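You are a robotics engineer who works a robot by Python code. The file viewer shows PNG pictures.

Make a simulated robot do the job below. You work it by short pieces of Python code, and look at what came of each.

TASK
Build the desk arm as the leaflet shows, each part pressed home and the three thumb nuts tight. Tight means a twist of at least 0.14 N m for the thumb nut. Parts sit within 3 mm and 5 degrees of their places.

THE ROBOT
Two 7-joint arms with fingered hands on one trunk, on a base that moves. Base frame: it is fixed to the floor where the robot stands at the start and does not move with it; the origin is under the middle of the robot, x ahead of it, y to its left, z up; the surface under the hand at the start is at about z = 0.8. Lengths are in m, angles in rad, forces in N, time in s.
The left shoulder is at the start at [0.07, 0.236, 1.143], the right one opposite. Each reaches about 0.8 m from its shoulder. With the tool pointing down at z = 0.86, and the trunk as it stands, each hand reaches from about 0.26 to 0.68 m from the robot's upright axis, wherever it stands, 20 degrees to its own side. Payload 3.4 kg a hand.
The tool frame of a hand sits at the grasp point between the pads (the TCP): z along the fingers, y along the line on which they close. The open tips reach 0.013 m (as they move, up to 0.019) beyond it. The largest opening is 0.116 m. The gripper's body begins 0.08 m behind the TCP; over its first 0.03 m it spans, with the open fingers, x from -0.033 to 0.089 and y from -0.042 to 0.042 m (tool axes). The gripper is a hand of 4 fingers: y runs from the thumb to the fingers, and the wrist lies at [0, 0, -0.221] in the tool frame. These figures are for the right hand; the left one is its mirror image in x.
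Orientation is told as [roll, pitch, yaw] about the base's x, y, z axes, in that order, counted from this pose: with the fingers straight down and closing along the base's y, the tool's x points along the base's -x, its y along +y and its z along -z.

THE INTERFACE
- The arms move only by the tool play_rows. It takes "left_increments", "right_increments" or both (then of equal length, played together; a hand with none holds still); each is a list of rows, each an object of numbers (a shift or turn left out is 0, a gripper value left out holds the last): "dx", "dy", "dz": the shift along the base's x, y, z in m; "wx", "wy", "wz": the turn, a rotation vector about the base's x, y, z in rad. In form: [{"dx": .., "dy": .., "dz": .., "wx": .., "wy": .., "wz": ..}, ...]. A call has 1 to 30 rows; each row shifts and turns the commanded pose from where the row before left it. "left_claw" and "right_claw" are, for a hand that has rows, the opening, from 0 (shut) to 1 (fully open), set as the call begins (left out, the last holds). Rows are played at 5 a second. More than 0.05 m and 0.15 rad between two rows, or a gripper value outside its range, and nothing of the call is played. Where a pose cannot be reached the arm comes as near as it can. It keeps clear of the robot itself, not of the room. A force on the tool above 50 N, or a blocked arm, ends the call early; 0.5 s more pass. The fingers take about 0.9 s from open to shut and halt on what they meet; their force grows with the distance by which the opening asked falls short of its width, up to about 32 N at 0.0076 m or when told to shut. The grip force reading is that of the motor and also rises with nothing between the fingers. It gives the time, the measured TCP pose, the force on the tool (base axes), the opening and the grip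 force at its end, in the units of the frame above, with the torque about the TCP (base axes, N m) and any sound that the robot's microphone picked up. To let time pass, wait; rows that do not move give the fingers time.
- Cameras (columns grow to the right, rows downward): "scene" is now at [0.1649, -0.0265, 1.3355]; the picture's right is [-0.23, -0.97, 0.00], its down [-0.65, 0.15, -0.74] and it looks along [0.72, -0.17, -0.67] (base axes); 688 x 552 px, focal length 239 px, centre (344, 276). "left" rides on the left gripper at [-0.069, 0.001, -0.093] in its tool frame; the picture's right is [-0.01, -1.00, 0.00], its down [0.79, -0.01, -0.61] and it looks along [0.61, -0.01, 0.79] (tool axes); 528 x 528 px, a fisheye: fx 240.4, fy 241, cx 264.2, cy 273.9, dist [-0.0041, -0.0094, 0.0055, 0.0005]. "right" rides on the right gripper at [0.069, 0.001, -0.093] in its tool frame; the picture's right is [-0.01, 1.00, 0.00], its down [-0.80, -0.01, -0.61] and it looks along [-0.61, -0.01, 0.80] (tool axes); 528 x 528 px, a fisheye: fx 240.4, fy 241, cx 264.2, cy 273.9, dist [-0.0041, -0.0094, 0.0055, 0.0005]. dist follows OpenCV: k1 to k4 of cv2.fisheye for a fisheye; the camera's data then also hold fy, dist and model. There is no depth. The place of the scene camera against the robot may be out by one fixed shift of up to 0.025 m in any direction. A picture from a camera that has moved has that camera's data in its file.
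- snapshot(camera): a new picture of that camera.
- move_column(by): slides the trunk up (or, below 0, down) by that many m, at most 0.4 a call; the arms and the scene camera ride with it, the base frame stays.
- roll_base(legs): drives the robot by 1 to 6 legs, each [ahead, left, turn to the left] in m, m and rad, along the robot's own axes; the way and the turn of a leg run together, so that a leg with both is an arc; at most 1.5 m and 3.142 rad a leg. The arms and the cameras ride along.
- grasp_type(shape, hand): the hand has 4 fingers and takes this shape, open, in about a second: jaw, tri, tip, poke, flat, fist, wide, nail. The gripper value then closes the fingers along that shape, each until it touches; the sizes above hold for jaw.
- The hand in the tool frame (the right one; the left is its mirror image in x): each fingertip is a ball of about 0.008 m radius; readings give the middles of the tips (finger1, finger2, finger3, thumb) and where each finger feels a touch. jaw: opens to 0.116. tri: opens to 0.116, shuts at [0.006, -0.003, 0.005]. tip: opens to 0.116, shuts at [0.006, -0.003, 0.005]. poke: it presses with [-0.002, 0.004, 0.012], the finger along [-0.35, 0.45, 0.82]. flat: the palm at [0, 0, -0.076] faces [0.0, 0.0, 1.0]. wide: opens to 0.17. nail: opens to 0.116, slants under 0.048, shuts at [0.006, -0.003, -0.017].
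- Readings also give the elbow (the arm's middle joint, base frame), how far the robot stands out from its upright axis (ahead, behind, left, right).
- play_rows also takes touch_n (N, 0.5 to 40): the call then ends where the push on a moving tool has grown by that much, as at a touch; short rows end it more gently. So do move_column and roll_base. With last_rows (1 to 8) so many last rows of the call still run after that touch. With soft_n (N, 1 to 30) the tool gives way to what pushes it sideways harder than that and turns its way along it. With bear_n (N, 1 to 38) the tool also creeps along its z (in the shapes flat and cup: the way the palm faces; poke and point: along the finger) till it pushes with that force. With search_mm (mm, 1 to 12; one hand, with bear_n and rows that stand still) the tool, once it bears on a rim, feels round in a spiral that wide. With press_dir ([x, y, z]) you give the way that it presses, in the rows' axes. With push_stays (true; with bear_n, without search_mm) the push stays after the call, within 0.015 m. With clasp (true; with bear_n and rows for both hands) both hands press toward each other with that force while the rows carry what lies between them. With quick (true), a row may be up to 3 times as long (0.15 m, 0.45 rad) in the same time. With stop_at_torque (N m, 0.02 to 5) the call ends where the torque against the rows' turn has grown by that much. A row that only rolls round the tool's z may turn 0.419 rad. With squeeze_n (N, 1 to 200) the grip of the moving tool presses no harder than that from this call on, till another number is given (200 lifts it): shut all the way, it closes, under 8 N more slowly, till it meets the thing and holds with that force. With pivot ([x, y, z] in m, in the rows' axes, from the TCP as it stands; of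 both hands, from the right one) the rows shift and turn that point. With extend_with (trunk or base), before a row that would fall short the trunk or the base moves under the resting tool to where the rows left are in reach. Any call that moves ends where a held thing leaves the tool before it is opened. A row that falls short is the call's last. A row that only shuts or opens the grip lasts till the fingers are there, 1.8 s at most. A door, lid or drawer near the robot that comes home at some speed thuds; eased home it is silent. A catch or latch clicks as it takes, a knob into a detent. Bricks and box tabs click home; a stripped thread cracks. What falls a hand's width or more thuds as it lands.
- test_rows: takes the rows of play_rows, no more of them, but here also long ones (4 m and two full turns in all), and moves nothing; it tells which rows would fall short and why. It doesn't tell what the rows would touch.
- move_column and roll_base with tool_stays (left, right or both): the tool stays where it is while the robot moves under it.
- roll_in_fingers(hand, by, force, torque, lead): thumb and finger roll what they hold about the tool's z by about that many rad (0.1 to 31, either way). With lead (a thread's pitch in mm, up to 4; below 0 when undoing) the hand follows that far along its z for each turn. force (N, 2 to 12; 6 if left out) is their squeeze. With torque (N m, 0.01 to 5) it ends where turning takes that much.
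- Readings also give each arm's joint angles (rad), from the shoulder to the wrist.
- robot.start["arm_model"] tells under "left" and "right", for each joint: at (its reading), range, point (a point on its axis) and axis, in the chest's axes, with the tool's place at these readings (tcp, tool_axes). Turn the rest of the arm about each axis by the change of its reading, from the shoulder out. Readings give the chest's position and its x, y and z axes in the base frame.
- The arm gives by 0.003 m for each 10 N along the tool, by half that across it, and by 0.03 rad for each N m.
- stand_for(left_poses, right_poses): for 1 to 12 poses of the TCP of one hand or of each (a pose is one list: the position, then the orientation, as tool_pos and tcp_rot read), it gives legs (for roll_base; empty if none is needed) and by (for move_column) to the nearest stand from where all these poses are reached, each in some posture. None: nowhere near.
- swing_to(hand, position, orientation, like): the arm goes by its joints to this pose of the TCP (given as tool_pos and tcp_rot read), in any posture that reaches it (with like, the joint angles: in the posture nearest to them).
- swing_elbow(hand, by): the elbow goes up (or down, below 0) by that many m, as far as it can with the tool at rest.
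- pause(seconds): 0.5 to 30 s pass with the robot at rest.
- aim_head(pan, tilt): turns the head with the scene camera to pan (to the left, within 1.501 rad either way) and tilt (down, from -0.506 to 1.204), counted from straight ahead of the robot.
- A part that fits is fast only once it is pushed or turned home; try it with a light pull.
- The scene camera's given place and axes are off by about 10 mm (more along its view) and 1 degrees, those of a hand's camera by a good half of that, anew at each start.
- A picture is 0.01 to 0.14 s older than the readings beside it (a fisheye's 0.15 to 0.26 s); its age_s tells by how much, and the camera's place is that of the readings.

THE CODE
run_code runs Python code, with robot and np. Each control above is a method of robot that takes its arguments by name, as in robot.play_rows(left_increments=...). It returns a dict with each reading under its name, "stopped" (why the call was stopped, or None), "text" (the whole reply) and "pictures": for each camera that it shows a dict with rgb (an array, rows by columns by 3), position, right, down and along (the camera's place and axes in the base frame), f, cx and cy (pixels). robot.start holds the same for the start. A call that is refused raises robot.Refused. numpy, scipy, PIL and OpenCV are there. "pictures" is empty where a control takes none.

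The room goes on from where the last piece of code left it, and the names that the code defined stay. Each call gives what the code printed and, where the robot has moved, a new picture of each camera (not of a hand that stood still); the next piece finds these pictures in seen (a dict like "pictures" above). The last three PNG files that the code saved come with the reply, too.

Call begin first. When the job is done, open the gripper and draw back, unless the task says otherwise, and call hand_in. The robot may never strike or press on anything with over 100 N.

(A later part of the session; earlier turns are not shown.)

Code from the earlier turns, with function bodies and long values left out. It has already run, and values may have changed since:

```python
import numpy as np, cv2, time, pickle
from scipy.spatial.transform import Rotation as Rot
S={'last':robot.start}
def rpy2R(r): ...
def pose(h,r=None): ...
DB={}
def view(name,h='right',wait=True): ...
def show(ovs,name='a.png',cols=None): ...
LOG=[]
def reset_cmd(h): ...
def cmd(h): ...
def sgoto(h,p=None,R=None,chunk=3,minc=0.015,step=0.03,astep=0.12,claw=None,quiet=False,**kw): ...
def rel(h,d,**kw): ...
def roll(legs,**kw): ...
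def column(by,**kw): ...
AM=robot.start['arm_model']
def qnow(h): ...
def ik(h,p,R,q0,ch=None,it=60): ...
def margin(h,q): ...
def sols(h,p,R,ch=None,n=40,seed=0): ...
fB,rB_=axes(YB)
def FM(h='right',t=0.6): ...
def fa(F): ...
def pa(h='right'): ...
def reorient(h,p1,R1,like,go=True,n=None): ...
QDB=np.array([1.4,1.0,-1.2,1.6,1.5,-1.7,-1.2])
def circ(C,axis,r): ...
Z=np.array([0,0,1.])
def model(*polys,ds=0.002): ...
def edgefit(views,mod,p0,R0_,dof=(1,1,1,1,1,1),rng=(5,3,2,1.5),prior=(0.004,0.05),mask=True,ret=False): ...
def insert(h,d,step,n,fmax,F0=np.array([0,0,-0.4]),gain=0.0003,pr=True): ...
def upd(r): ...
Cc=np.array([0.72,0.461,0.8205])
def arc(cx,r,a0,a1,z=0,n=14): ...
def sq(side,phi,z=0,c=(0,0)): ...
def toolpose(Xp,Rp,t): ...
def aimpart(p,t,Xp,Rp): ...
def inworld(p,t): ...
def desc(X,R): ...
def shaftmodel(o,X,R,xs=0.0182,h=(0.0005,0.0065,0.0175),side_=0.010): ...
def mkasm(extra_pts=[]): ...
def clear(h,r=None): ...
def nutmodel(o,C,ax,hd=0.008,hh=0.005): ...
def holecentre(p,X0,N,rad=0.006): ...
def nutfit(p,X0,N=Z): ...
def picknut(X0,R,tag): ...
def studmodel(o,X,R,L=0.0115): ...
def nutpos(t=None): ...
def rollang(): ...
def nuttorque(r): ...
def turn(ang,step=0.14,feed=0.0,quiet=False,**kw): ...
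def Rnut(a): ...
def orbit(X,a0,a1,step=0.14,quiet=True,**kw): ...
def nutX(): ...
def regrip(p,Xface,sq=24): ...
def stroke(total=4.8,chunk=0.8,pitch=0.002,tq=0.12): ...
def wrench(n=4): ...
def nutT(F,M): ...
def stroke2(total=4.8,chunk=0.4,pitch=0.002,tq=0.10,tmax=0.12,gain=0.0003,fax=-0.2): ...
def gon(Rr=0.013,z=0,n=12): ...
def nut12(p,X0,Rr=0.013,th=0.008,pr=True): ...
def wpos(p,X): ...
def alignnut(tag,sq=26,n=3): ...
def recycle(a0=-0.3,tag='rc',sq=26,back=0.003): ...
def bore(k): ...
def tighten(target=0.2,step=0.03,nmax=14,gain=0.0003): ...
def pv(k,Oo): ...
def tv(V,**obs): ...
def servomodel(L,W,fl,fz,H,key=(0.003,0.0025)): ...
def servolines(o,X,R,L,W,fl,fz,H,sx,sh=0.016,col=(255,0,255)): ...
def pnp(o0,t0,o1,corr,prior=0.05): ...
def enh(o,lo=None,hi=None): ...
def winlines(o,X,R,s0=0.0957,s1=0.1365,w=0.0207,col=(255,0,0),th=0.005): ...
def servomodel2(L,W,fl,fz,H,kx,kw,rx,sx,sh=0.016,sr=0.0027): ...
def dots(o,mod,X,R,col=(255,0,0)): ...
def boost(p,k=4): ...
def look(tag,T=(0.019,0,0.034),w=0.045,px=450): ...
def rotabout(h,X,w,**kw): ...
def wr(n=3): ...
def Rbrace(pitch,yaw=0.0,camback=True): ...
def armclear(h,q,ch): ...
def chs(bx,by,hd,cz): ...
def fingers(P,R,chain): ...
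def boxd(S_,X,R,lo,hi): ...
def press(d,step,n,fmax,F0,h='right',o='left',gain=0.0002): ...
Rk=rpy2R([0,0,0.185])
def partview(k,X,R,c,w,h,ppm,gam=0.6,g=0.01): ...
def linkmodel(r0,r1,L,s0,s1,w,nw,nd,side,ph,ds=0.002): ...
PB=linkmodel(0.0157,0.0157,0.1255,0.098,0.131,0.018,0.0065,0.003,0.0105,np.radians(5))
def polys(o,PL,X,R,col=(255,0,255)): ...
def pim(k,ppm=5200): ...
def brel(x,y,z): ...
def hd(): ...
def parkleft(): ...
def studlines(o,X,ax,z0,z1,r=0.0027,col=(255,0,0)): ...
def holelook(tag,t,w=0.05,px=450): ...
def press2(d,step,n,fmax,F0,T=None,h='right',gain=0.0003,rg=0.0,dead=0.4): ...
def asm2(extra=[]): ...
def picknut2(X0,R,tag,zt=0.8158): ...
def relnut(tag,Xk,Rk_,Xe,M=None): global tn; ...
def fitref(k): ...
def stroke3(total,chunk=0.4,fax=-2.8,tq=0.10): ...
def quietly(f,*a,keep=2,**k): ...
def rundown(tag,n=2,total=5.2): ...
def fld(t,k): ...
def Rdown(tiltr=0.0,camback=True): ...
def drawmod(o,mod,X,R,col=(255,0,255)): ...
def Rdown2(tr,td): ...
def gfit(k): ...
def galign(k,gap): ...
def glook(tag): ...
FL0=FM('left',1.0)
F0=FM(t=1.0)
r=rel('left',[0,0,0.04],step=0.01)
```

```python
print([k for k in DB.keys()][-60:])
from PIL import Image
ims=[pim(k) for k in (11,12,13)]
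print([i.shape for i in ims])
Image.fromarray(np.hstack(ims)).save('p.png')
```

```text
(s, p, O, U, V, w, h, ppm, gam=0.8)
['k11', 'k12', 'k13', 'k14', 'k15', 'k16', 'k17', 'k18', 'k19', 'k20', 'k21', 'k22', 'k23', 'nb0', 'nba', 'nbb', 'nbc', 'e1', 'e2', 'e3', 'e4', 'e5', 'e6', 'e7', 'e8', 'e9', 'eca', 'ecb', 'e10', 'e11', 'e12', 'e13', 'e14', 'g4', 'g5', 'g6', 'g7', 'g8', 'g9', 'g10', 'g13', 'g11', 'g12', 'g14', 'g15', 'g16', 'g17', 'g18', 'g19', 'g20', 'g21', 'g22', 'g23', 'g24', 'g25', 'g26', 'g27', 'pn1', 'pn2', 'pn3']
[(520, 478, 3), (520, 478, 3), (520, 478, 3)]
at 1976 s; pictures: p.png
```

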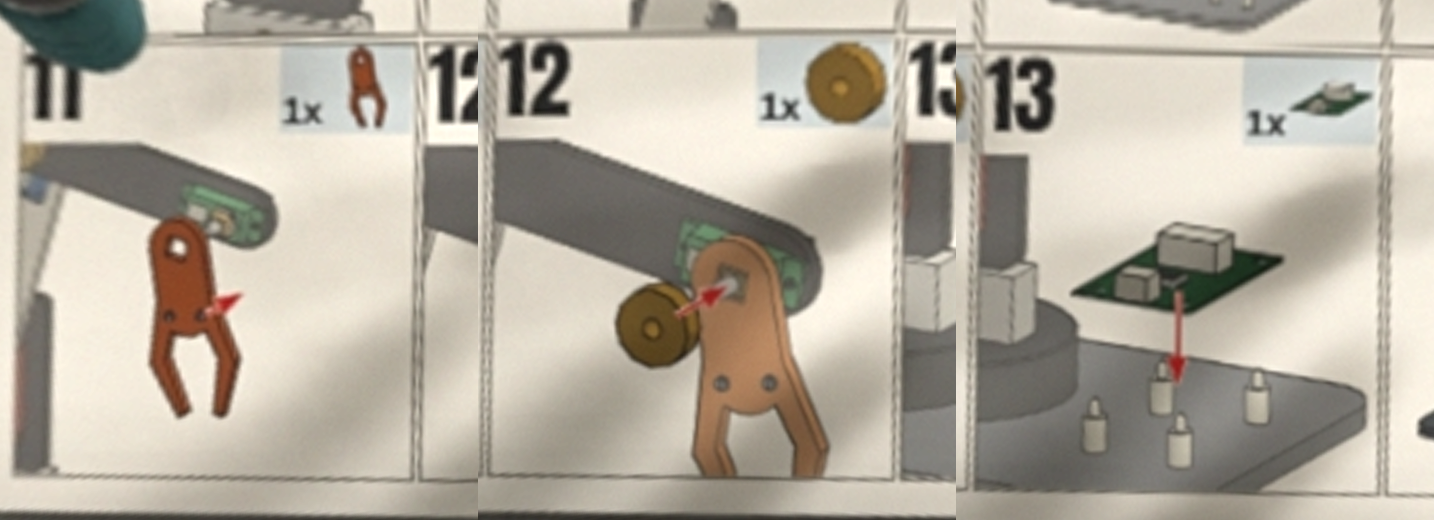

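```python
ovs=[]
for k in ['m1','m2','m3','m4','k5','k7']:
    p=DB[k];print(k,np.round(p['position'],3))
    ovs.append(partview(k,Cc,Rk,(0.02,0,0),0.08,0.13,4000))
show(ovs,cols=6)
print(PB)
```

```text
m1 [0.653 0.442 0.977]
m2 [0.709 0.451 0.982]
m3 [0.735 0.375 0.981]
m4 [0.673 0.36  0.975]
k5 [0.679 0.365 0.97 ]
k7 [0.682 0.364 0.944]
[[[9.613477373306722e-19, 0.0157, 0.0], [-0.0037572559293146558, 0.015243786533589015, 0.0], [-0.007296153801087165, 0.013901659602755394, 0.0], [-0.010411025734380481, 0.01175161874628629, 0.0], [-0.012920846694530403, 0.008918616523679146, 0.0], [-0.01467975501016101, 0.005567296726567812, 0.0], [-0.015585529323339446, 0.001892425880008579, 0.0], [-0.015585529323339446, -0.0018924258800085683, 0.0], [-0.014679755010161012, -0.005567296726567809, 0.0], [-0.012920846694530405, -0.008918616523679142, 0.0], [-0.01041102573438049, -0.011751618746286283, 0.0], [-0.007296153801087162, -0.013901659602755396, 0.0], [-0.0037572559293146696, -0.015243786533589012, 0.0], [-2.8840432119920163e-18, -0.0157, 0.0], [0.1255, -0.0157, 0.0], [0.12925725592931467, -0.015243786533589015, 0.0], [0.13279615380108717, -0.013901659602755394, 0.0], [0.1359110257343805, -0.011751618746286286, 0.0], [0.1384208466945304, -0.008918616523679146, 0.0], [0.140179755010161, -0.0055672967265678105, 0.0], [0.14108552932333945, -0.0018924258800085737, 0.0], [0.14108552932333945, 0.0018924258800085702, 0.0], [0.140179755010161, 0.005567296726567807, 0.0], [0.13842084669453042, 0.008918616523679144, 0.0], [0.1359110257343805, 0.011751618746286283, 0.0], [0.13279615380108717, 0.013901659602755394, 0.0], [0.12925725592931467, 0.015243786533589015, 0.0], [0.1255, 0.0157, 0.0], [0, 0.0157, 0]], [[0.098, -0.009, 0], [0.131, -0.009, 0], [0.131, -0.00325, 0], [0.134, -0.00325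, 0], [0.134, 0.00325, 0], [0.131, 0.00325, 0], [0.131, 0.009, 0], [0.098, 0.009, 0], [0.098, -0.009, 0]], [[0.004772454515556458, 0.005687589814406869, 0.0], [-0.005687589814406868, 0.004772454515556459, 0.0], [-0.004772454515556459, -0.005687589814406868, 0.0], [0.005687589814406867, -0.00477245451555646, 0.0], [0.00477245451555646, 0.005687589814406867, 0.0]]]
at 1976 s; pictures: a.png
```

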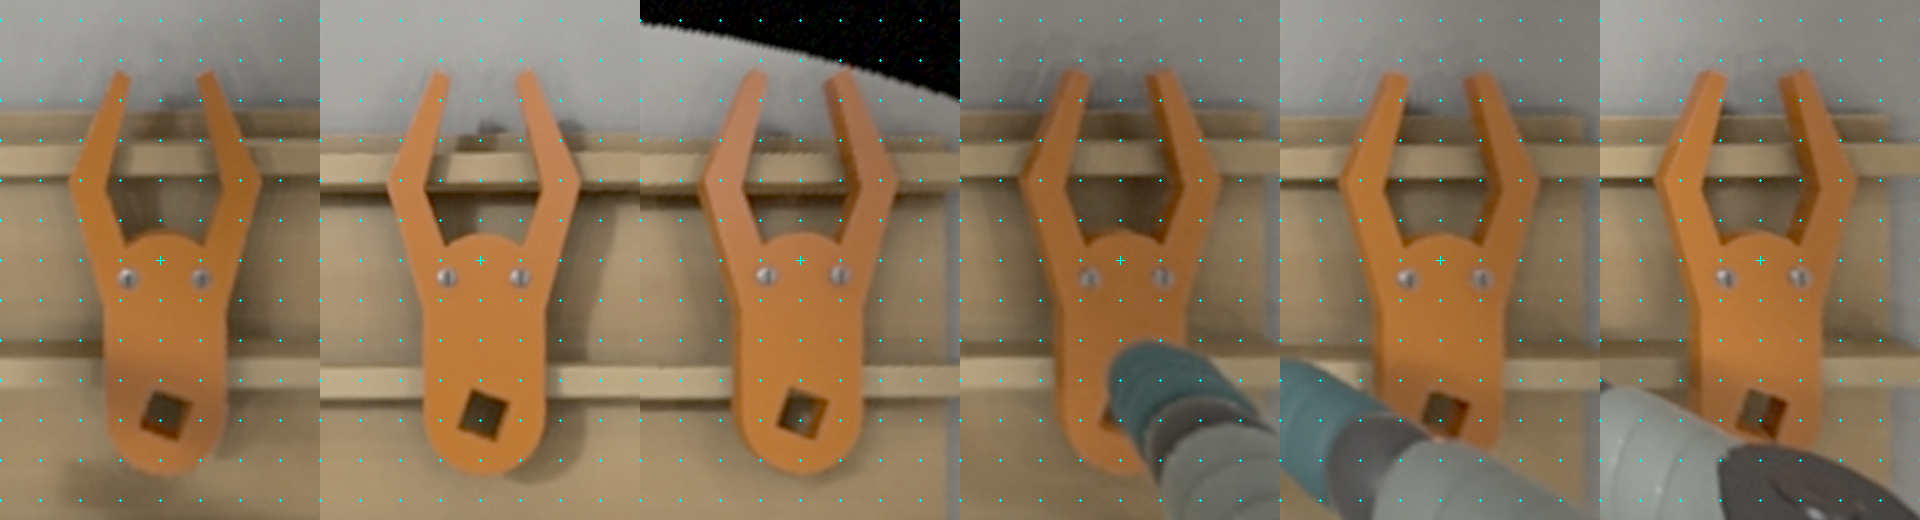

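```python
import re
last=None
for t in LOG:
    m=re.search(r'robot x, y, heading: (.*)',t)
    if m:
        v=np.array(eval(m.group(1)))
        if last is None or np.abs(v-last).max()>0.02:
            g=lambda k: re.search(k+r': (.*)',t).group(1)
            print(g('time') if re.search('time: ',t) else '',v,'chest',g('chest position'),'R',g('right_tool_pos'),g('right_tcp_rot'),'L',g('left_tool_pos'))
        last=v
print(AM['right']['range'])
o=partview('m2',Cc,Rk,(0.02,0,0),0.07,0.11,9000,g=0.005)
o2=partview('m1',Cc,Rk,(0.02,0,0),0.07,0.11,9000,g=0.005)
show([o,o2])
```

```text
143.3 [0.1494 0.1093 0.001 ] chest [0.1523, 0.112, 1.1583] R [0.6617, -0.1203, 1.0212] [-0.004, 0.008, -0.005] L [0.5337, 0.512, 1.2302]
148.2 [ 0.1907  0.3136 -0.001 ] chest [0.1934, 0.3115, 1.3098] R [0.7005, 0.0798, 1.1705] [-0.001, 0.006, -0.003] L [0.5738, 0.711, 1.382]
162.5 [ 0.2584  0.3571 -0.    ] chest [0.2607, 0.36, 1.3082] R [0.7456, 0.1977, 0.9716] [0.001, -0.007, 0.186] L [0.6427, 0.761, 1.382]
179.9 [ 0.0296  0.0813 -0.001 ] chest [0.0328, 0.0815, 1.3096] R [0.491, -0.2291, 1.1594] [0.001, -0.001, -0.003] L [0.416, 0.4826, 1.3803]
183.8 [ 0.028  0.128 -0.001] chest [0.0312, 0.1306, 1.1893] R [0.4882, -0.1795, 1.0399] [0.001, -0.001, -0.003] L [0.4141, 0.5292, 1.2594]
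541.5 [ 0.2596  0.4525 -0.004 ] chest [0.259, 0.4528, 1.3054] R [0.747, 0.0982, 1.1774] [0.001, 0.0, 0.185] L [0.6425, 0.8526, 1.382]
573.6 [ 0.0284  0.1307 -0.003 ] chest [0.0297, 0.1317, 1.3091] R [0.4897, -0.2002, 1.1691] [-0.003, -0.001, -0.004] L [0.414, 0.5301, 1.3822]
671.3 [ 0.2003  0.0738 -0.001 ] chest [0.2009, 0.0701, 1.2256] R [0.6689, -0.3094, 0.9813] [0.005, 0.004, 0.118] L [0.5849, 0.4686, 1.2935]
691.8 [0.1891 0.1561 0.644 ] chest [0.1901, 0.1554, 1.306] R [0.7009, -0.2396, 0.9496] [0.002, 0.002, 0.124] L [0.256, 0.7065, 1.3735]
778.4 [0.1894 0.1547 0.008 ] chest [0.191, 0.1565, 1.3047] R [0.5819, -0.2702, 0.969] [0.001, 0.001, 0.003] L [0.573, 0.5572, 1.3735]
784.0 [0.0867 0.1587 0.01  ] chest [0.0917, 0.1551, 1.2115] R [0.6215, -0.2697, 0.9897] [0.001, 0.001, 0.003] L [0.4733, 0.5565, 1.2832]
785.7 [-0.0202  0.1339  0.008 ] chest [-0.0216, 0.1342, 1.2125] R [0.5084, -0.2915, 0.9896] [0.001, -0.004, 0.001] L [0.3592, 0.5354, 1.2845]
1160.9 [ 0.0708  0.1345 -0.452 ] chest [0.0706, 0.134, 1.3532] R [0.4529, -0.3906, 1.1892] [-1.203, 1.288, 1.439] L [0.5888, 0.3273, 1.4244]
1272.7 [0.0697 0.1368 0.005 ] chest [0.0719, 0.1346, 1.3527] R [0.5623, -0.2146, 1.2185] [0.003, 0.002, 0.185] L [0.4489, 0.5323, 1.4242]
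1276.4 [0.2509 0.5307 0.004 ] chest [0.2579, 0.5296, 1.3529] R [0.7503, 0.1809, 1.2202] [0.003, 0.004, 0.185] L [0.6358, 0.9271, 1.4235]
1306.6 [0.006  0.1277 0.003 ] chest [0.0052, 0.1294, 1.311] R [0.4915, -0.217, 1.1896] [0.003, 0.002, 0.183] L [0.384, 0.5279, 1.3812]
1697.2 [0.2198 0.1751 0.262 ] chest [0.2212, 0.1737, 1.3131] R [0.7313, -0.1107, 1.1602] [0.0, -0.001, 0.181] L [0.4891, 0.652, 1.3821]
1733.0 [ 0.1802  0.1658 -0.802 ] chest [0.1824, 0.1653, 1.3483] R [0.2186, -0.3831, 1.2153] [-0.003, -0.052, -0.869] L [0.7297, 0.168, 1.4158]
[[-1.15192, 2.96706], [-0.40143, 2.56563], [-2.56563, 2.56563], [0.03491, 2.51327], [-2.86234, 2.86234], [-2.00713, 2.00713], [-3.00197, 3.00197]]
at 1976 s; pictures: a.png
```

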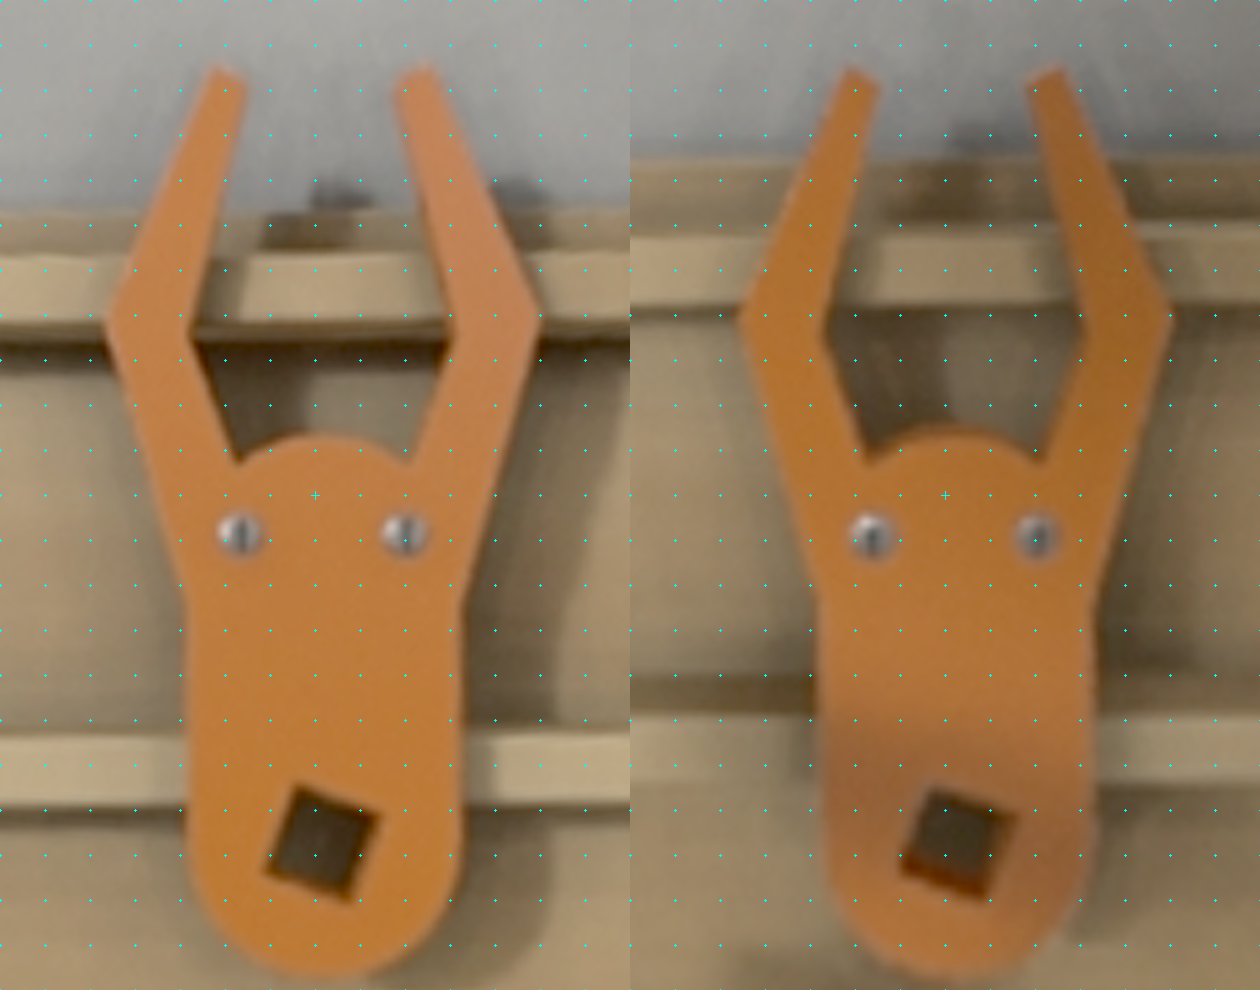

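```python
w0=0.0152
half=[(0.027,w0),(0.0581,0.0242),(0.0864,0.012),(0.0842,0.008),(0.0568,0.0147),(0.0421,0.0097),(0.0446,0.005),(0.0455,0)]
outl=arc(0,w0,np.pi/2,3*np.pi/2)+[[s,-y,0] for s,y in half]+[[s,y,0] for s,y in half[-2::-1]]+[[0,w0,0]]
PC=[outl,sq(0.0102,np.radians(20))]
M_claw=model(*PC)
Xc0=Cc+Rk@np.array([-0.0187,0.001,0])
Xcl,Rcl=edgefit([DB[k] for k in ['m1','m2','m3']],M_claw,Xc0,Rk,(1,1,1,0,0,1))
print(Xcl,Rot.from_matrix(Rcl@Rk.T).as_rotvec())
show([polys(partview(k,Xcl,Rcl,(0.036,0,0),0.07,0.12,7000,g=0),PC,Xcl,Rcl) for k in ['m1','m2','m3']])
# grasp: tool x towards hole
Rz180=np.diag([-1.,-1,1])
tC=(np.array([0.059,0,0.0016]),Rz180)
Pg,Rg=toolpose(Xcl,Rcl,tC);print(Pg,Rot.from_matrix(Rg@rpy2R([0,0,0]).T).as_rotvec())
for st in [(0.25,0.6,0,1.31),(0.25,0.53,0,1.31),(0.25,0.66,0,1.31)]:
    ch=chs(*st);print(st)
    for q in sols('right',Pg,Rg,ch,n=30)[:4]: print(np.round(q,2),round(margin('right',q).min(),2),armclear('right',q,ch))
    q,e=ik('right',Pg,Rg,QDB+np.array([0,0,0,0,0,0,3.1]),ch);print('QDB',np.round(q,2),e,armclear('right',q,ch))
```

```text
fit dx [ 0.1  -0.03  0.62] mm rot [ 0.    0.   -0.14] deg n 573 / 588 med px 0.21
[0.7381 0.4654 0.8199] [0.     0.     0.0025]
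[0.6801 0.4544 0.8215] [-0.     -0.     -2.9541]
(0.25, 0.6, 0, 1.31)
[ 0.65  0.56 -1.18  1.51 -2.31  1.37 -0.88] 0.55 (np.float64(-0.002), np.float64(-0.019), np.float64(0.093), array([0.48, 0.24, 1.12]))
[ 0.57  0.52 -1.07  1.51 -2.38  1.42 -0.93] 0.48 (np.float64(-0.002), np.float64(-0.031), np.float64(0.093), array([0.46, 0.25, 1.11]))
[ 0.45  0.45 -0.89  1.51 -2.51  1.5  -1.02] 0.35 (np.float64(0.005), np.float64(-0.046), np.float64(0.093), array([0.45, 0.27, 1.09]))
[ 1.39  0.47 -2.22  1.51  1.42 -0.84  2.54] 0.35 (np.float64(0.114), np.float64(0.065), np.float64(0.093), array([0.56, 0.26, 1.25]))
QDB [ 0.91  0.6  -1.55  1.51  1.03 -1.21  2.38] 3.690564378459284e-05 (np.float64(0.025), np.float64(0.017), np.float64(0.092), array([0.51, 0.23, 1.16]))
(0.25, 0.53, 0, 1.31)
[ 0.74  0.37 -1.3   1.4  -2.31  1.38 -0.77] 0.55 (np.float64(-0.017), np.float64(-0.012), np.float64(0.093), array([0.5 , 0.22, 1.12]))
[ 0.64  0.34 -1.16  1.4  -2.41  1.44 -0.83] 0.45 (np.float64(-0.023), np.float64(-0.028), np.float64(0.093), array([0.49, 0.23, 1.1 ]))
[ 1.32  0.3  -2.12  1.4   1.4  -0.93  2.61] 0.39 (np.float64(0.098), np.float64(0.066), np.float64(0.093), array([0.57, 0.24, 1.23]))
[ 0.49  0.26 -0.93  1.4  -2.6   1.53 -0.96] 0.26 (np.float64(-0.013), np.float64(-0.048), np.float64(0.092), array([0.46, 0.25, 1.08]))
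QDB [ 0.94  0.4  -1.57  1.4   1.02 -1.24  2.48] 1.3464591634632865e-06 (np.float64(0.016), np.float64(0.022), np.float64(0.093), array([0.53, 0.21, 1.15]))
(0.25, 0.66, 0, 1.31)
[ 0.59  0.69 -1.1   1.55 -2.28  1.34 -1.  ] 0.58 (np.float64(0.02), np.float64(-0.021), np.float64(0.093), array([0.45, 0.27, 1.13]))
[ 0.41  0.59 -0.83  1.55 -2.44  1.45 -1.11] 0.43 (np.float64(0.025), np.float64(-0.043), np.float64(0.093), array([0.43, 0.29, 1.1 ]))
[ 1.46  0.59 -2.32  1.55  1.46 -0.76  2.43] 0.24 (np.float64(0.127), np.float64(0.063), np.float64(0.093), array([0.55, 0.29, 1.26]))
[ 0.27  0.45 -0.58  1.55 -2.62  1.55 -1.25] 0.24 (np.float64(0.034), np.float64(-0.047), np.float64(0.093), array([0.41, 0.32, 1.07]))
QDB [ 0.89  0.76 -1.52  1.55  1.06 -1.17  2.27] 1.8422629271607486e-05 (np.float64(0.04), np.float64(0.014), np.float64(0.093), array([0.49, 0.26, 1.18]))
at 1976 s; pictures: a.png
```

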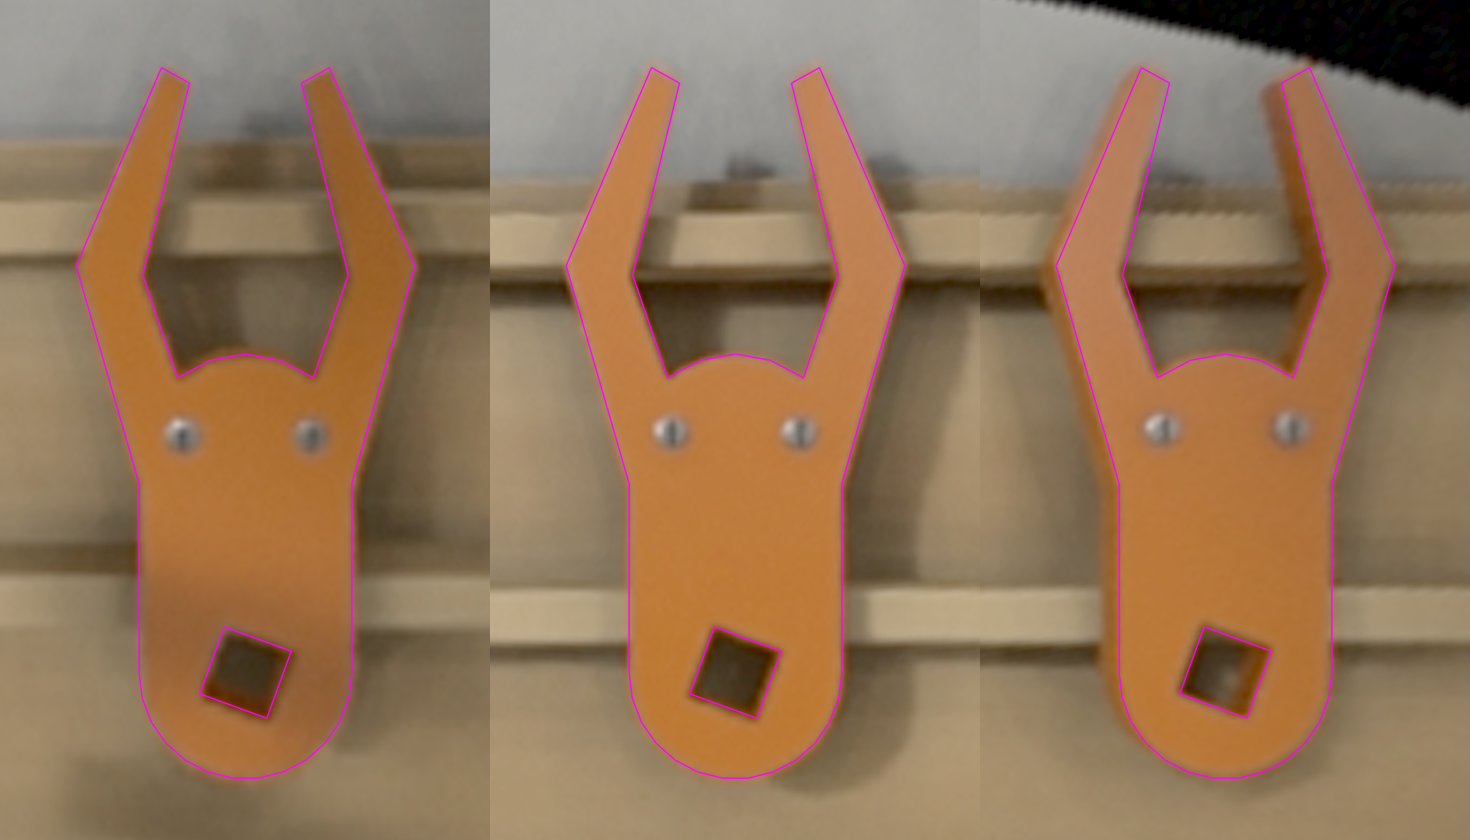

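```python
parkleft()
sgoto('right',cmd('right')[0]+[-0.04,-0.02,0.0])
sgoto('right',np.array([0.50,-0.25,1.06]))
Rd=rpy2R([0,0,hd()+0.185])
reorient('right',np.array([0.40,-0.32,1.05]),Rd,QDB,go=False)
```

```text
q1 [ 2.96  0.95 -2.55  1.43 -0.9   2.02 -0.72] err 0.0
leaf 0.256 asm 0.179 wrist z 1.403 every row is in reach
t=1985.1 left p=[0.7347, 0.1711, 1.4202] rpy=[0.006, 0.089, -0.192] F=[-0.1, 0.6, 0.8] M=[-0.02, 0.02, 0.01] w=0.0 g=20.1 stop=None left hand out of reach, approached as far as the arm can: row 10 (row 10: joint 1, 3, 6 at its end (1 is at the shoulder); short by 0.005 m and 0.0 rad) | left zturn: [2.269, -3.665]
[ 2.967  0.953 -2.553  1.436 -0.899  2.014 -0.703]
t=1986.7 right p=[0.5359, -0.0861, 0.9944] rpy=[-0.021, 1.363, -3.042] F=[0.4, 0.5, -0.8] M=[-0.03, 0.0, 0.0] w=0.0 g=30.0 stop=None right zturn: [6.283, -0.698] {'up': 0.441, 'fore': 0.175, 'hand': 0.103, 'cam': 0.134, 'wz': 0.184, 'aF': 0.233, 'aH': 0.138, 'aC': 0.139}
t=1989.0 right p=[0.4982, -0.2504, 1.0611] rpy=[-0.023, 1.362, -3.046] F=[0.2, -0.1, 0.8] M=[0.0, 0.04, 0.05] w=0.0 g=29.6 stop=None right zturn: [4.887, -2.094] {'up': 0.464, 'fore': 0.345, 'hand': 0.265, 'cam': 0.311, 'wz': 0.251, 'aF': 0.285, 'aH': 0.181, 'aC': 0.209}
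q1 [ 1.24  0.71 -1.37  1.59  1.32 -1.55 -0.9 ] err 0.0
leaf 0.259 asm 0.119 wrist z 1.063 every row is in reach
at 1989 s; pictures: scene, right, left
```

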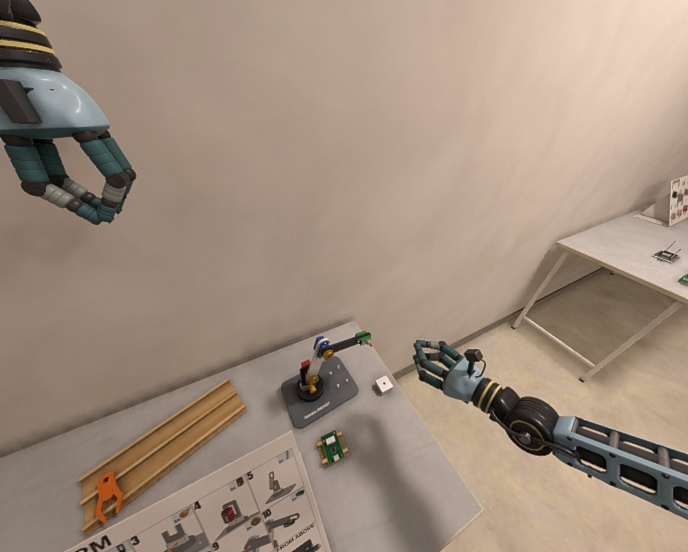

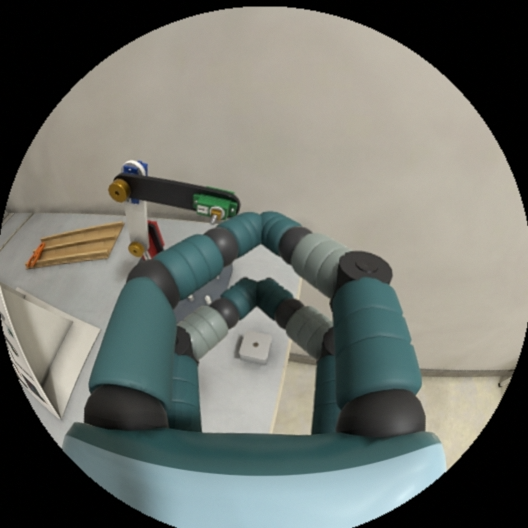

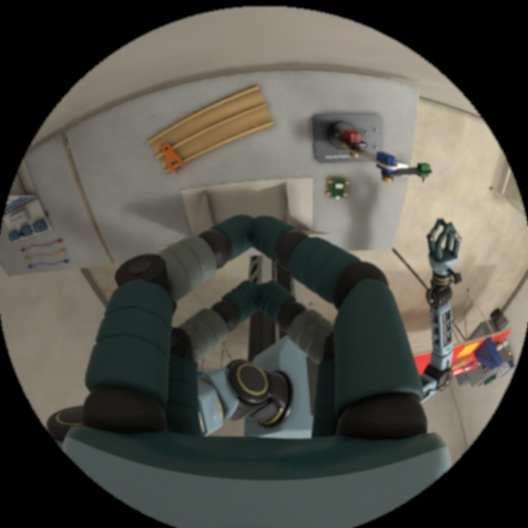

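```python
print(qnow('right'))
sgoto('right',np.array([0.45,-0.29,1.08]))
QC=np.array([1.3,0.6,-1.9,1.6,-1.9,1.0,-0.7])
Rd=rpy2R([0,0,hd()+0.1875-np.pi])
reorient('right',brel(0.49,-0.30,1.17),Rd,QC,go=False)
print(brel(0.49,-0.30,1.17))
```

```text
[ 1.15   0.944 -1.852  1.815 -1.686 -0.326 -1.855]
t=1990.7 right p=[0.4512, -0.2902, 1.0823] rpy=[-0.017, 1.365, -3.04] F=[0.3, -0.2, 0.2] M=[0.03, 0.02, -0.01] w=0.0 g=29.6 stop=None right zturn: [4.538, -2.094] {'up': 0.465, 'fore': 0.406, 'hand': 0.313, 'cam': 0.367, 'wz': 0.271, 'aF': 0.345, 'aH': 0.242, 'aC': 0.268}
q1 [ 1.8   1.03 -1.74  1.67 -1.45  1.59 -1.13] err 0.0
leaf 0.351 asm 0.183 wrist z 1.132 every row is in reach
[ 0.3053 -0.395   1.17  ]
at 1991 s; pictures: scene, right
```

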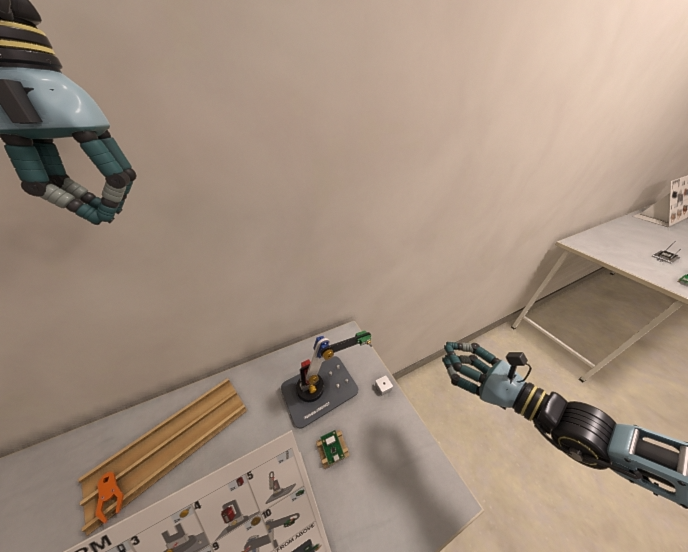

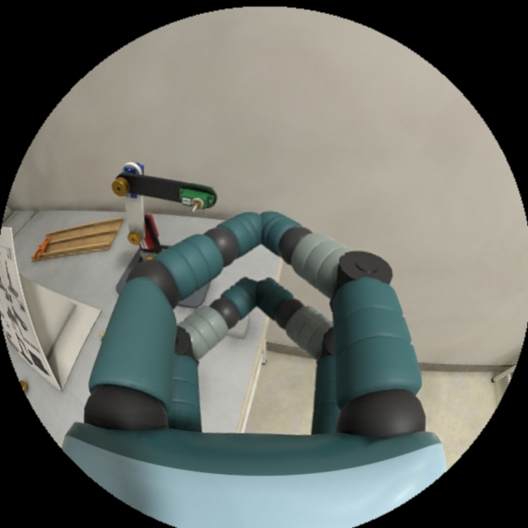

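```python
reorient('right',brel(0.47,-0.30,1.19),Rd,QC)
print(clear('right'),clear('left'))
roll([[0,0,-hd()]])
bx,by,h=S['last']['robot x, y, heading']
roll([[0.24-bx,0.62-by,0]])
print(clear('right'),clear('left'),qnow('right'),pose('right')[0])
```

```text
q1 [ 1.84  1.09 -1.72  1.76 -1.43  1.64 -1.09] err 0.0
leaf 0.351 asm 0.183 wrist z 1.132 every row is in reach
t=1999.4 right p=[0.2903, -0.3808, 1.1886] rpy=[0.002, 0.004, 2.532] F=[-0.6, -0.1, -0.6] M=[0.02, -0.01, 0.05] w=0.0 g=29.9 stop=None right zturn: [4.014, -1.92]
[ 1.36   1.073 -1.122  1.785 -1.621  1.843 -1.082]
{'up': 0.463, 'fore': 0.542, 'hand': 0.461, 'cam': 0.52, 'wz': 0.554, 'aF': 0.485, 'aH': 0.412, 'aC': 0.407} {'up': 0.235, 'fore': 0.397, 'hand': 0.4, 'cam': 0.504, 'wz': 0.784, 'aF': 0.562, 'aH': 0.479, 'aC': 0.493}
base [0.1807, 0.1681, -0.003] None 
base [0.2385, 0.6039, -0.006] stopped in leg 1: the robot was blocked (base on something outside, left, 0.24 m up); the commanded pose is now the measured one 
{'up': 0.196, 'fore': 0.216, 'hand': 0.191, 'cam': 0.301, 'wz': 0.554, 'aF': 0.333, 'aH': 0.389, 'aC': 0.428} {'up': 0.447, 'fore': 0.699, 'hand': 0.616, 'cam': 0.712, 'wz': 0.784, 'aF': 1.166, 'aH': 1.122, 'aC': 1.173} [ 1.36   1.073 -1.122  1.784 -1.621  1.845 -1.08 ] [0.7072 0.3022 1.1888]
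at 2007 s; pictures: scene, right, left
```

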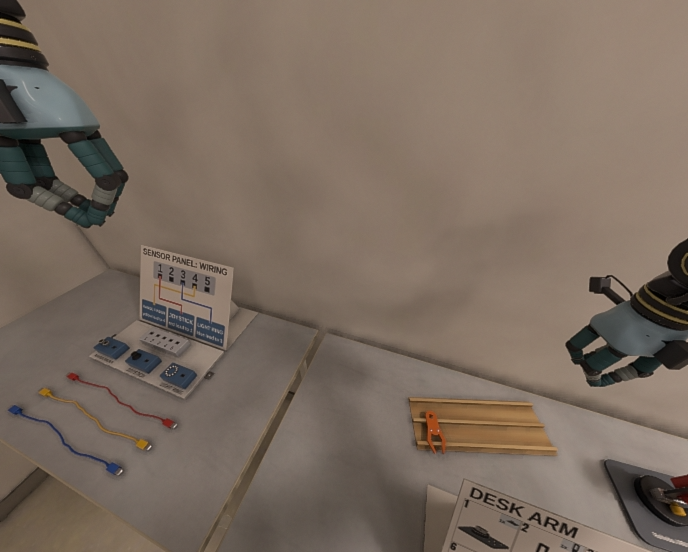

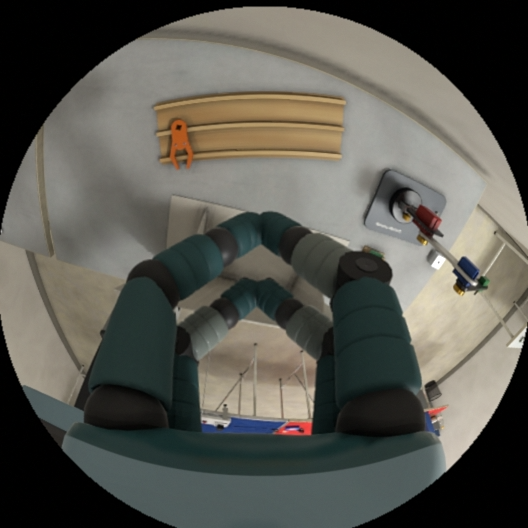

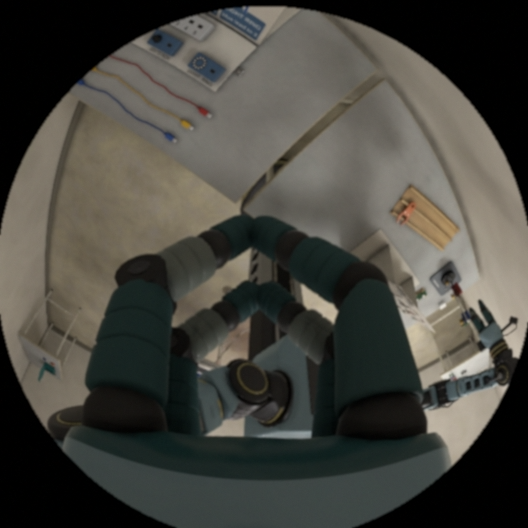

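```python
print(S['last']['text'])
roll([[-0.005,-0.03,0]])
p=view('cl0')
X1,R1=edgefit([p],M_claw,Xcl,Rcl,(1,1,0,0,0,1),rng=(6,4,2,1.5),prior=(0.01,0.05))
print(X1,Xcl)
```

```text
time: 2006.7
left_tool_pos: [0.6224, 1.0065, 1.4198]
left_tcp_rot: [0.004, 0.088, 0.609]
left_wrist_force: [-0.4, 0.2, -0.2]
left_moment: [0.0, 0.02, 0.02]
left_gripper_width: 0.0
left_grip_force: 19.9
left_shape: jaw
left_fingertips: [[-0.0185, 0.007, 0.0053], [0.0187, 0.0051, 0.0032], [0.0192, -0.0053, 0.0034], [-0.0188, -0.0025, 0.0027]]
left_joint angles: [2.967, 0.953, -2.553, 1.436, -0.901, 2.014, -0.703]
left_elbow: [0.3639, 1.0524, 1.5146]
right_tool_pos: [0.7072, 0.3022, 1.1888]
right_tcp_rot: [0.005, 0.003, -2.952]
right_wrist_force: [0.4, -0.4, -0.1]
right_moment: [-0.01, 0.02, 0.02]
right_gripper_width: 0.0
right_grip_force: 30.0
right_shape: jaw
right_fingertips: [[0.0188, 0.0055, 0.0059], [-0.019, 0.0037, 0.0037], [-0.0187, -0.0049, 0.0036], [0.0186, -0.0033, 0.0034]]
right_joint angles: [1.36, 1.073, -1.122, 1.784, -1.621, 1.845, -1.08]
right_elbow: [0.4602, 0.1407, 1.3309]
trunk travel left (down, up): [-0.856, 0.084]
robot x, y, heading: [0.2385, 0.6039, -0.006]
stands out: [0.568, 0.263, 0.524, 0.534]
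chest position: [0.2403, 0.6064, 1.3484]
chest axes: [[1.0, -0.0033, -0.0028], [0.0033, 1.0, -0.0015], [0.0029, 0.0015, 1.0]]
head pan, tilt: [0.248, 0.702]
stops so far: 2
stopped in leg 1: the robot was blocked (base on something outside, left, 0.24 m up); the commanded pose is now the measured one
base [0.2256, 0.5705, -0.002] None 
fit dx [1.29 0.15 0.  ] mm rot [ 0.    0.   -0.09] deg n 196 / 196 med px 0.14
[0.7368 0.4653 0.8199] [0.7381 0.4654 0.8199]
at 2009 s; pictures: scene, right, left
```

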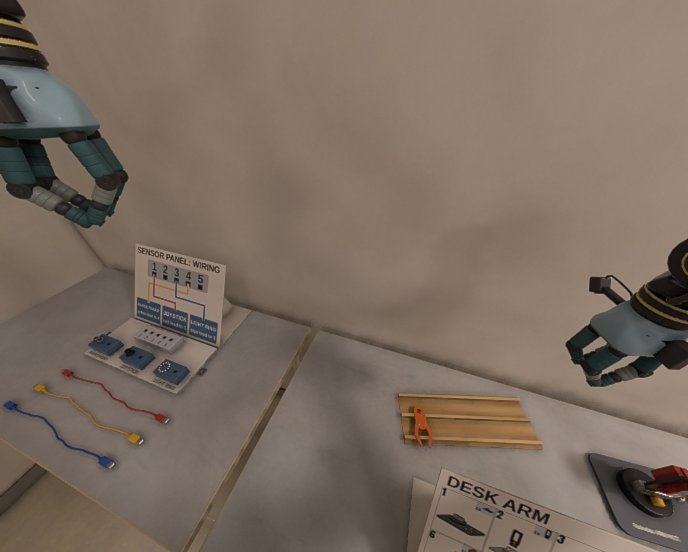

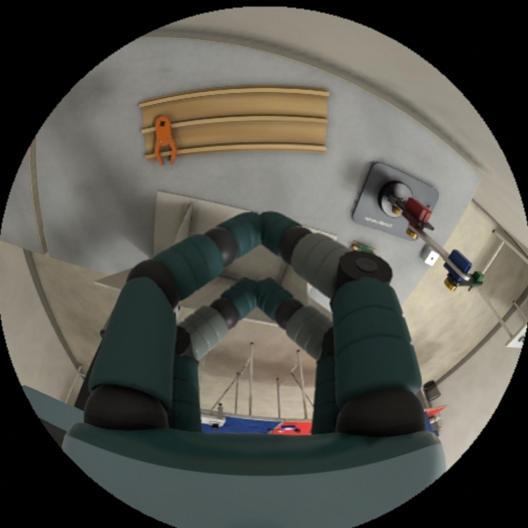

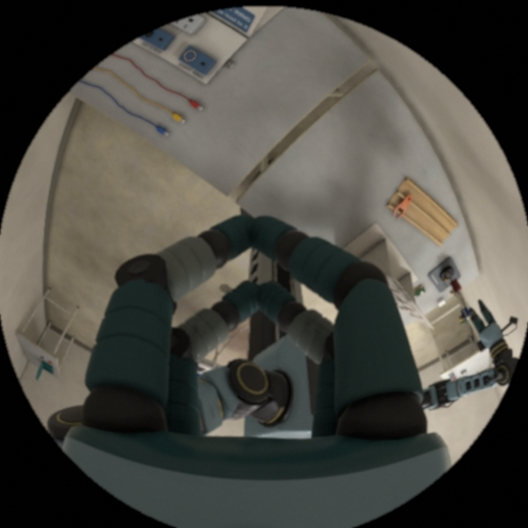

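```python
bx,by,h=S['last']['robot x, y, heading']
for cz in (1.31,1.35):
    ch=chs(bx+0.003,by,h,cz)
    for like in (QC,[1.5,0.4,-2.2,1.5,-1.7,0.85,-0.6],[1.0,0.5,-1.5,1.5,-2.1,1.2,-0.8]):
        q,e=ik('right',Pg,Rg,np.array(like),ch);print(cz,np.round(q,2),round(e,4),armclear('right',q,ch))
sgoto('right',Pg+[0,0,0.30],Rg,claw=0.62,minc=0.03)
print(qnow('right'),S['last']['right_elbow'])
sgoto('right',Pg+[0,0,0.15],Rg,minc=0.03,chunk=2)
print(qnow('right'),S['last']['right_elbow'])
```

```text
1.31 [ 1.2   0.43 -1.92  1.37 -1.84  1.03 -0.69] 0.0 (np.float64(0.068), np.float64(0.044), np.float64(0.093), array([0.53, 0.24, 1.21]))
1.31 [ 1.38  0.34 -2.21  1.37 -1.63  0.85 -0.66] 0.0001 (np.float64(0.107), np.float64(0.06), np.float64(0.092), array([0.55, 0.26, 1.24]))
1.31 [ 0.94  0.47 -1.54  1.37 -2.09  1.22 -0.78] 0.0001 (np.float64(0.022), np.float64(0.013), np.float64(0.092), array([0.5 , 0.24, 1.16]))
1.35 [ 1.11  0.36 -1.93  1.21 -1.84  0.95 -0.74] 0.0 (np.float64(0.085), np.float64(0.047), np.float64(0.093), array([0.53, 0.26, 1.22]))
1.35 [ 1.27  0.28 -2.21  1.21 -1.62  0.8  -0.71] 0.0 (np.float64(0.117), np.float64(0.06), np.float64(0.093), array([0.55, 0.28, 1.26]))
1.35 [ 0.89  0.4  -1.56  1.21 -2.1   1.13 -0.83] 0.0 (np.float64(0.047), np.float64(0.023), np.float64(0.093), array([0.5 , 0.25, 1.19]))
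t=2012.7 right p=[0.6821, 0.4559, 1.1214] rpy=[0.0, 0.001, -2.954] F=[-0.1, 0.7, -0.2] M=[0.02, 0.02, 0.02] w=0.0721 g=0.2 stop=None right zturn: [3.665, -2.269] {'up': 0.152, 'fore': 0.172, 'hand': 0.119, 'cam': 0.229, 'wz': 0.486, 'aF': 0.31, 'aH': 0.497, 'aC': 0.535}
[ 1.281  0.644 -1.253  1.841 -1.761  1.763 -0.62 ] [0.5284, 0.1935, 1.291]
t=2015.5 right p=[0.6799, 0.4536, 0.9722] rpy=[0.0, 0.0, -2.954] F=[0.2, 0.1, 0.7] M=[-0.01, -0.01, -0.02] w=0.0721 g=0.1 stop=None right zturn: [4.189, -2.269] {'up': 0.098, 'fore': 0.109, 'hand': 0.09, 'cam': 0.181, 'wz': 0.337, 'aF': 0.292, 'aH': 0.445, 'aC': 0.478}
[ 1.059  0.62  -1.422  1.703 -2.002  1.471 -0.688] [0.5117, 0.2022, 1.2372]
at 2016 s; pictures: scene, right
```

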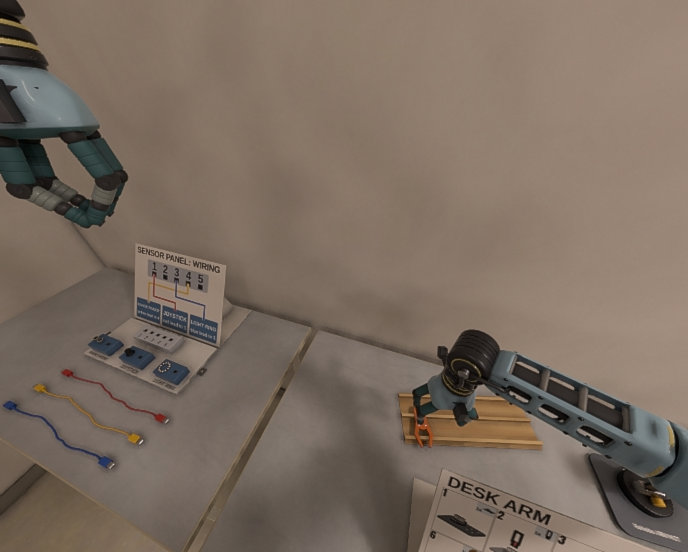

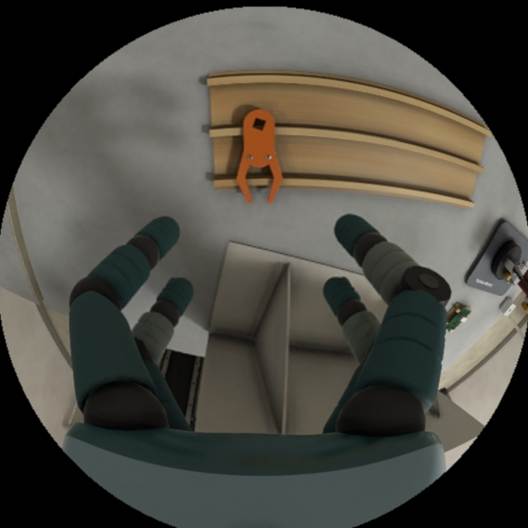

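```python
r=upd(robot.swing_elbow(hand='right',by=0.04));reset_cmd('right');print(r['right_elbow'],qnow('right'),r['stopped'])
p=view('cl1')
sgoto('right',Pg+[0,0,0.04],Rg,minc=0.025,chunk=2,step=0.02)
print(qnow('right'),S['last']['right_elbow'],S['last']['right_fingertips'])
p=view('cl2')
X1,R1=edgefit([p],M_claw,Xcl,Rcl,(1,1,1,0,0,1),prior=(0.01,0.05))
print(X1,Xcl)
o=polys(partview('cl2',X1,R1,(0.04,0,0),0.10,0.13,6000,g=0),PC,X1,R1)
for s in (0.04,0.078):
    for y in (-1,1): o.line(circ(X1+R1@[s,y*0.044,0.003],[0,0,1],0.008),(0,255,255))
o2=partview('cl2',X1+[0,0,-0.005],R1,(0.04,0,0),0.10,0.13,6000,g=0.01)
show([o,o2])
```

```text
[0.5251, 0.2007, 1.2739] [ 1.257  0.627 -1.665  1.707 -1.871  1.333 -0.634] None
t=2019.5 right p=[0.6805, 0.4558, 0.86] rpy=[0.001, -0.001, -2.953] F=[0.1, -0.3, -0.2] M=[0.04, 0.01, -0.01] w=0.0721 g=0.2 stop=None right zturn: [4.189, -2.269] {'up': 0.081, 'fore': 0.059, 'hand': 0.09, 'cam': 0.213, 'wz': 0.225, 'aF': 0.305, 'aH': 0.425, 'aC': 0.462}
[ 1.073  0.489 -1.74   1.414 -1.981  1.126 -0.705] [0.5226, 0.2327, 1.2207] [[0.0184, 0.0442, 0.0043], [-0.0192, 0.0438, 0.0054], [-0.0191, -0.0429, 0.0052], [0.0188, -0.0443, 0.005]]
fit dx [ 0.14 -2.12 -0.76] mm rot [0.   0.   0.01] deg n 196 / 196 med px 0.16
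[0.7384 0.4633 0.8206] [0.7381 0.4654 0.8199]
at 2020 s; pictures: scene, right, a.png
```

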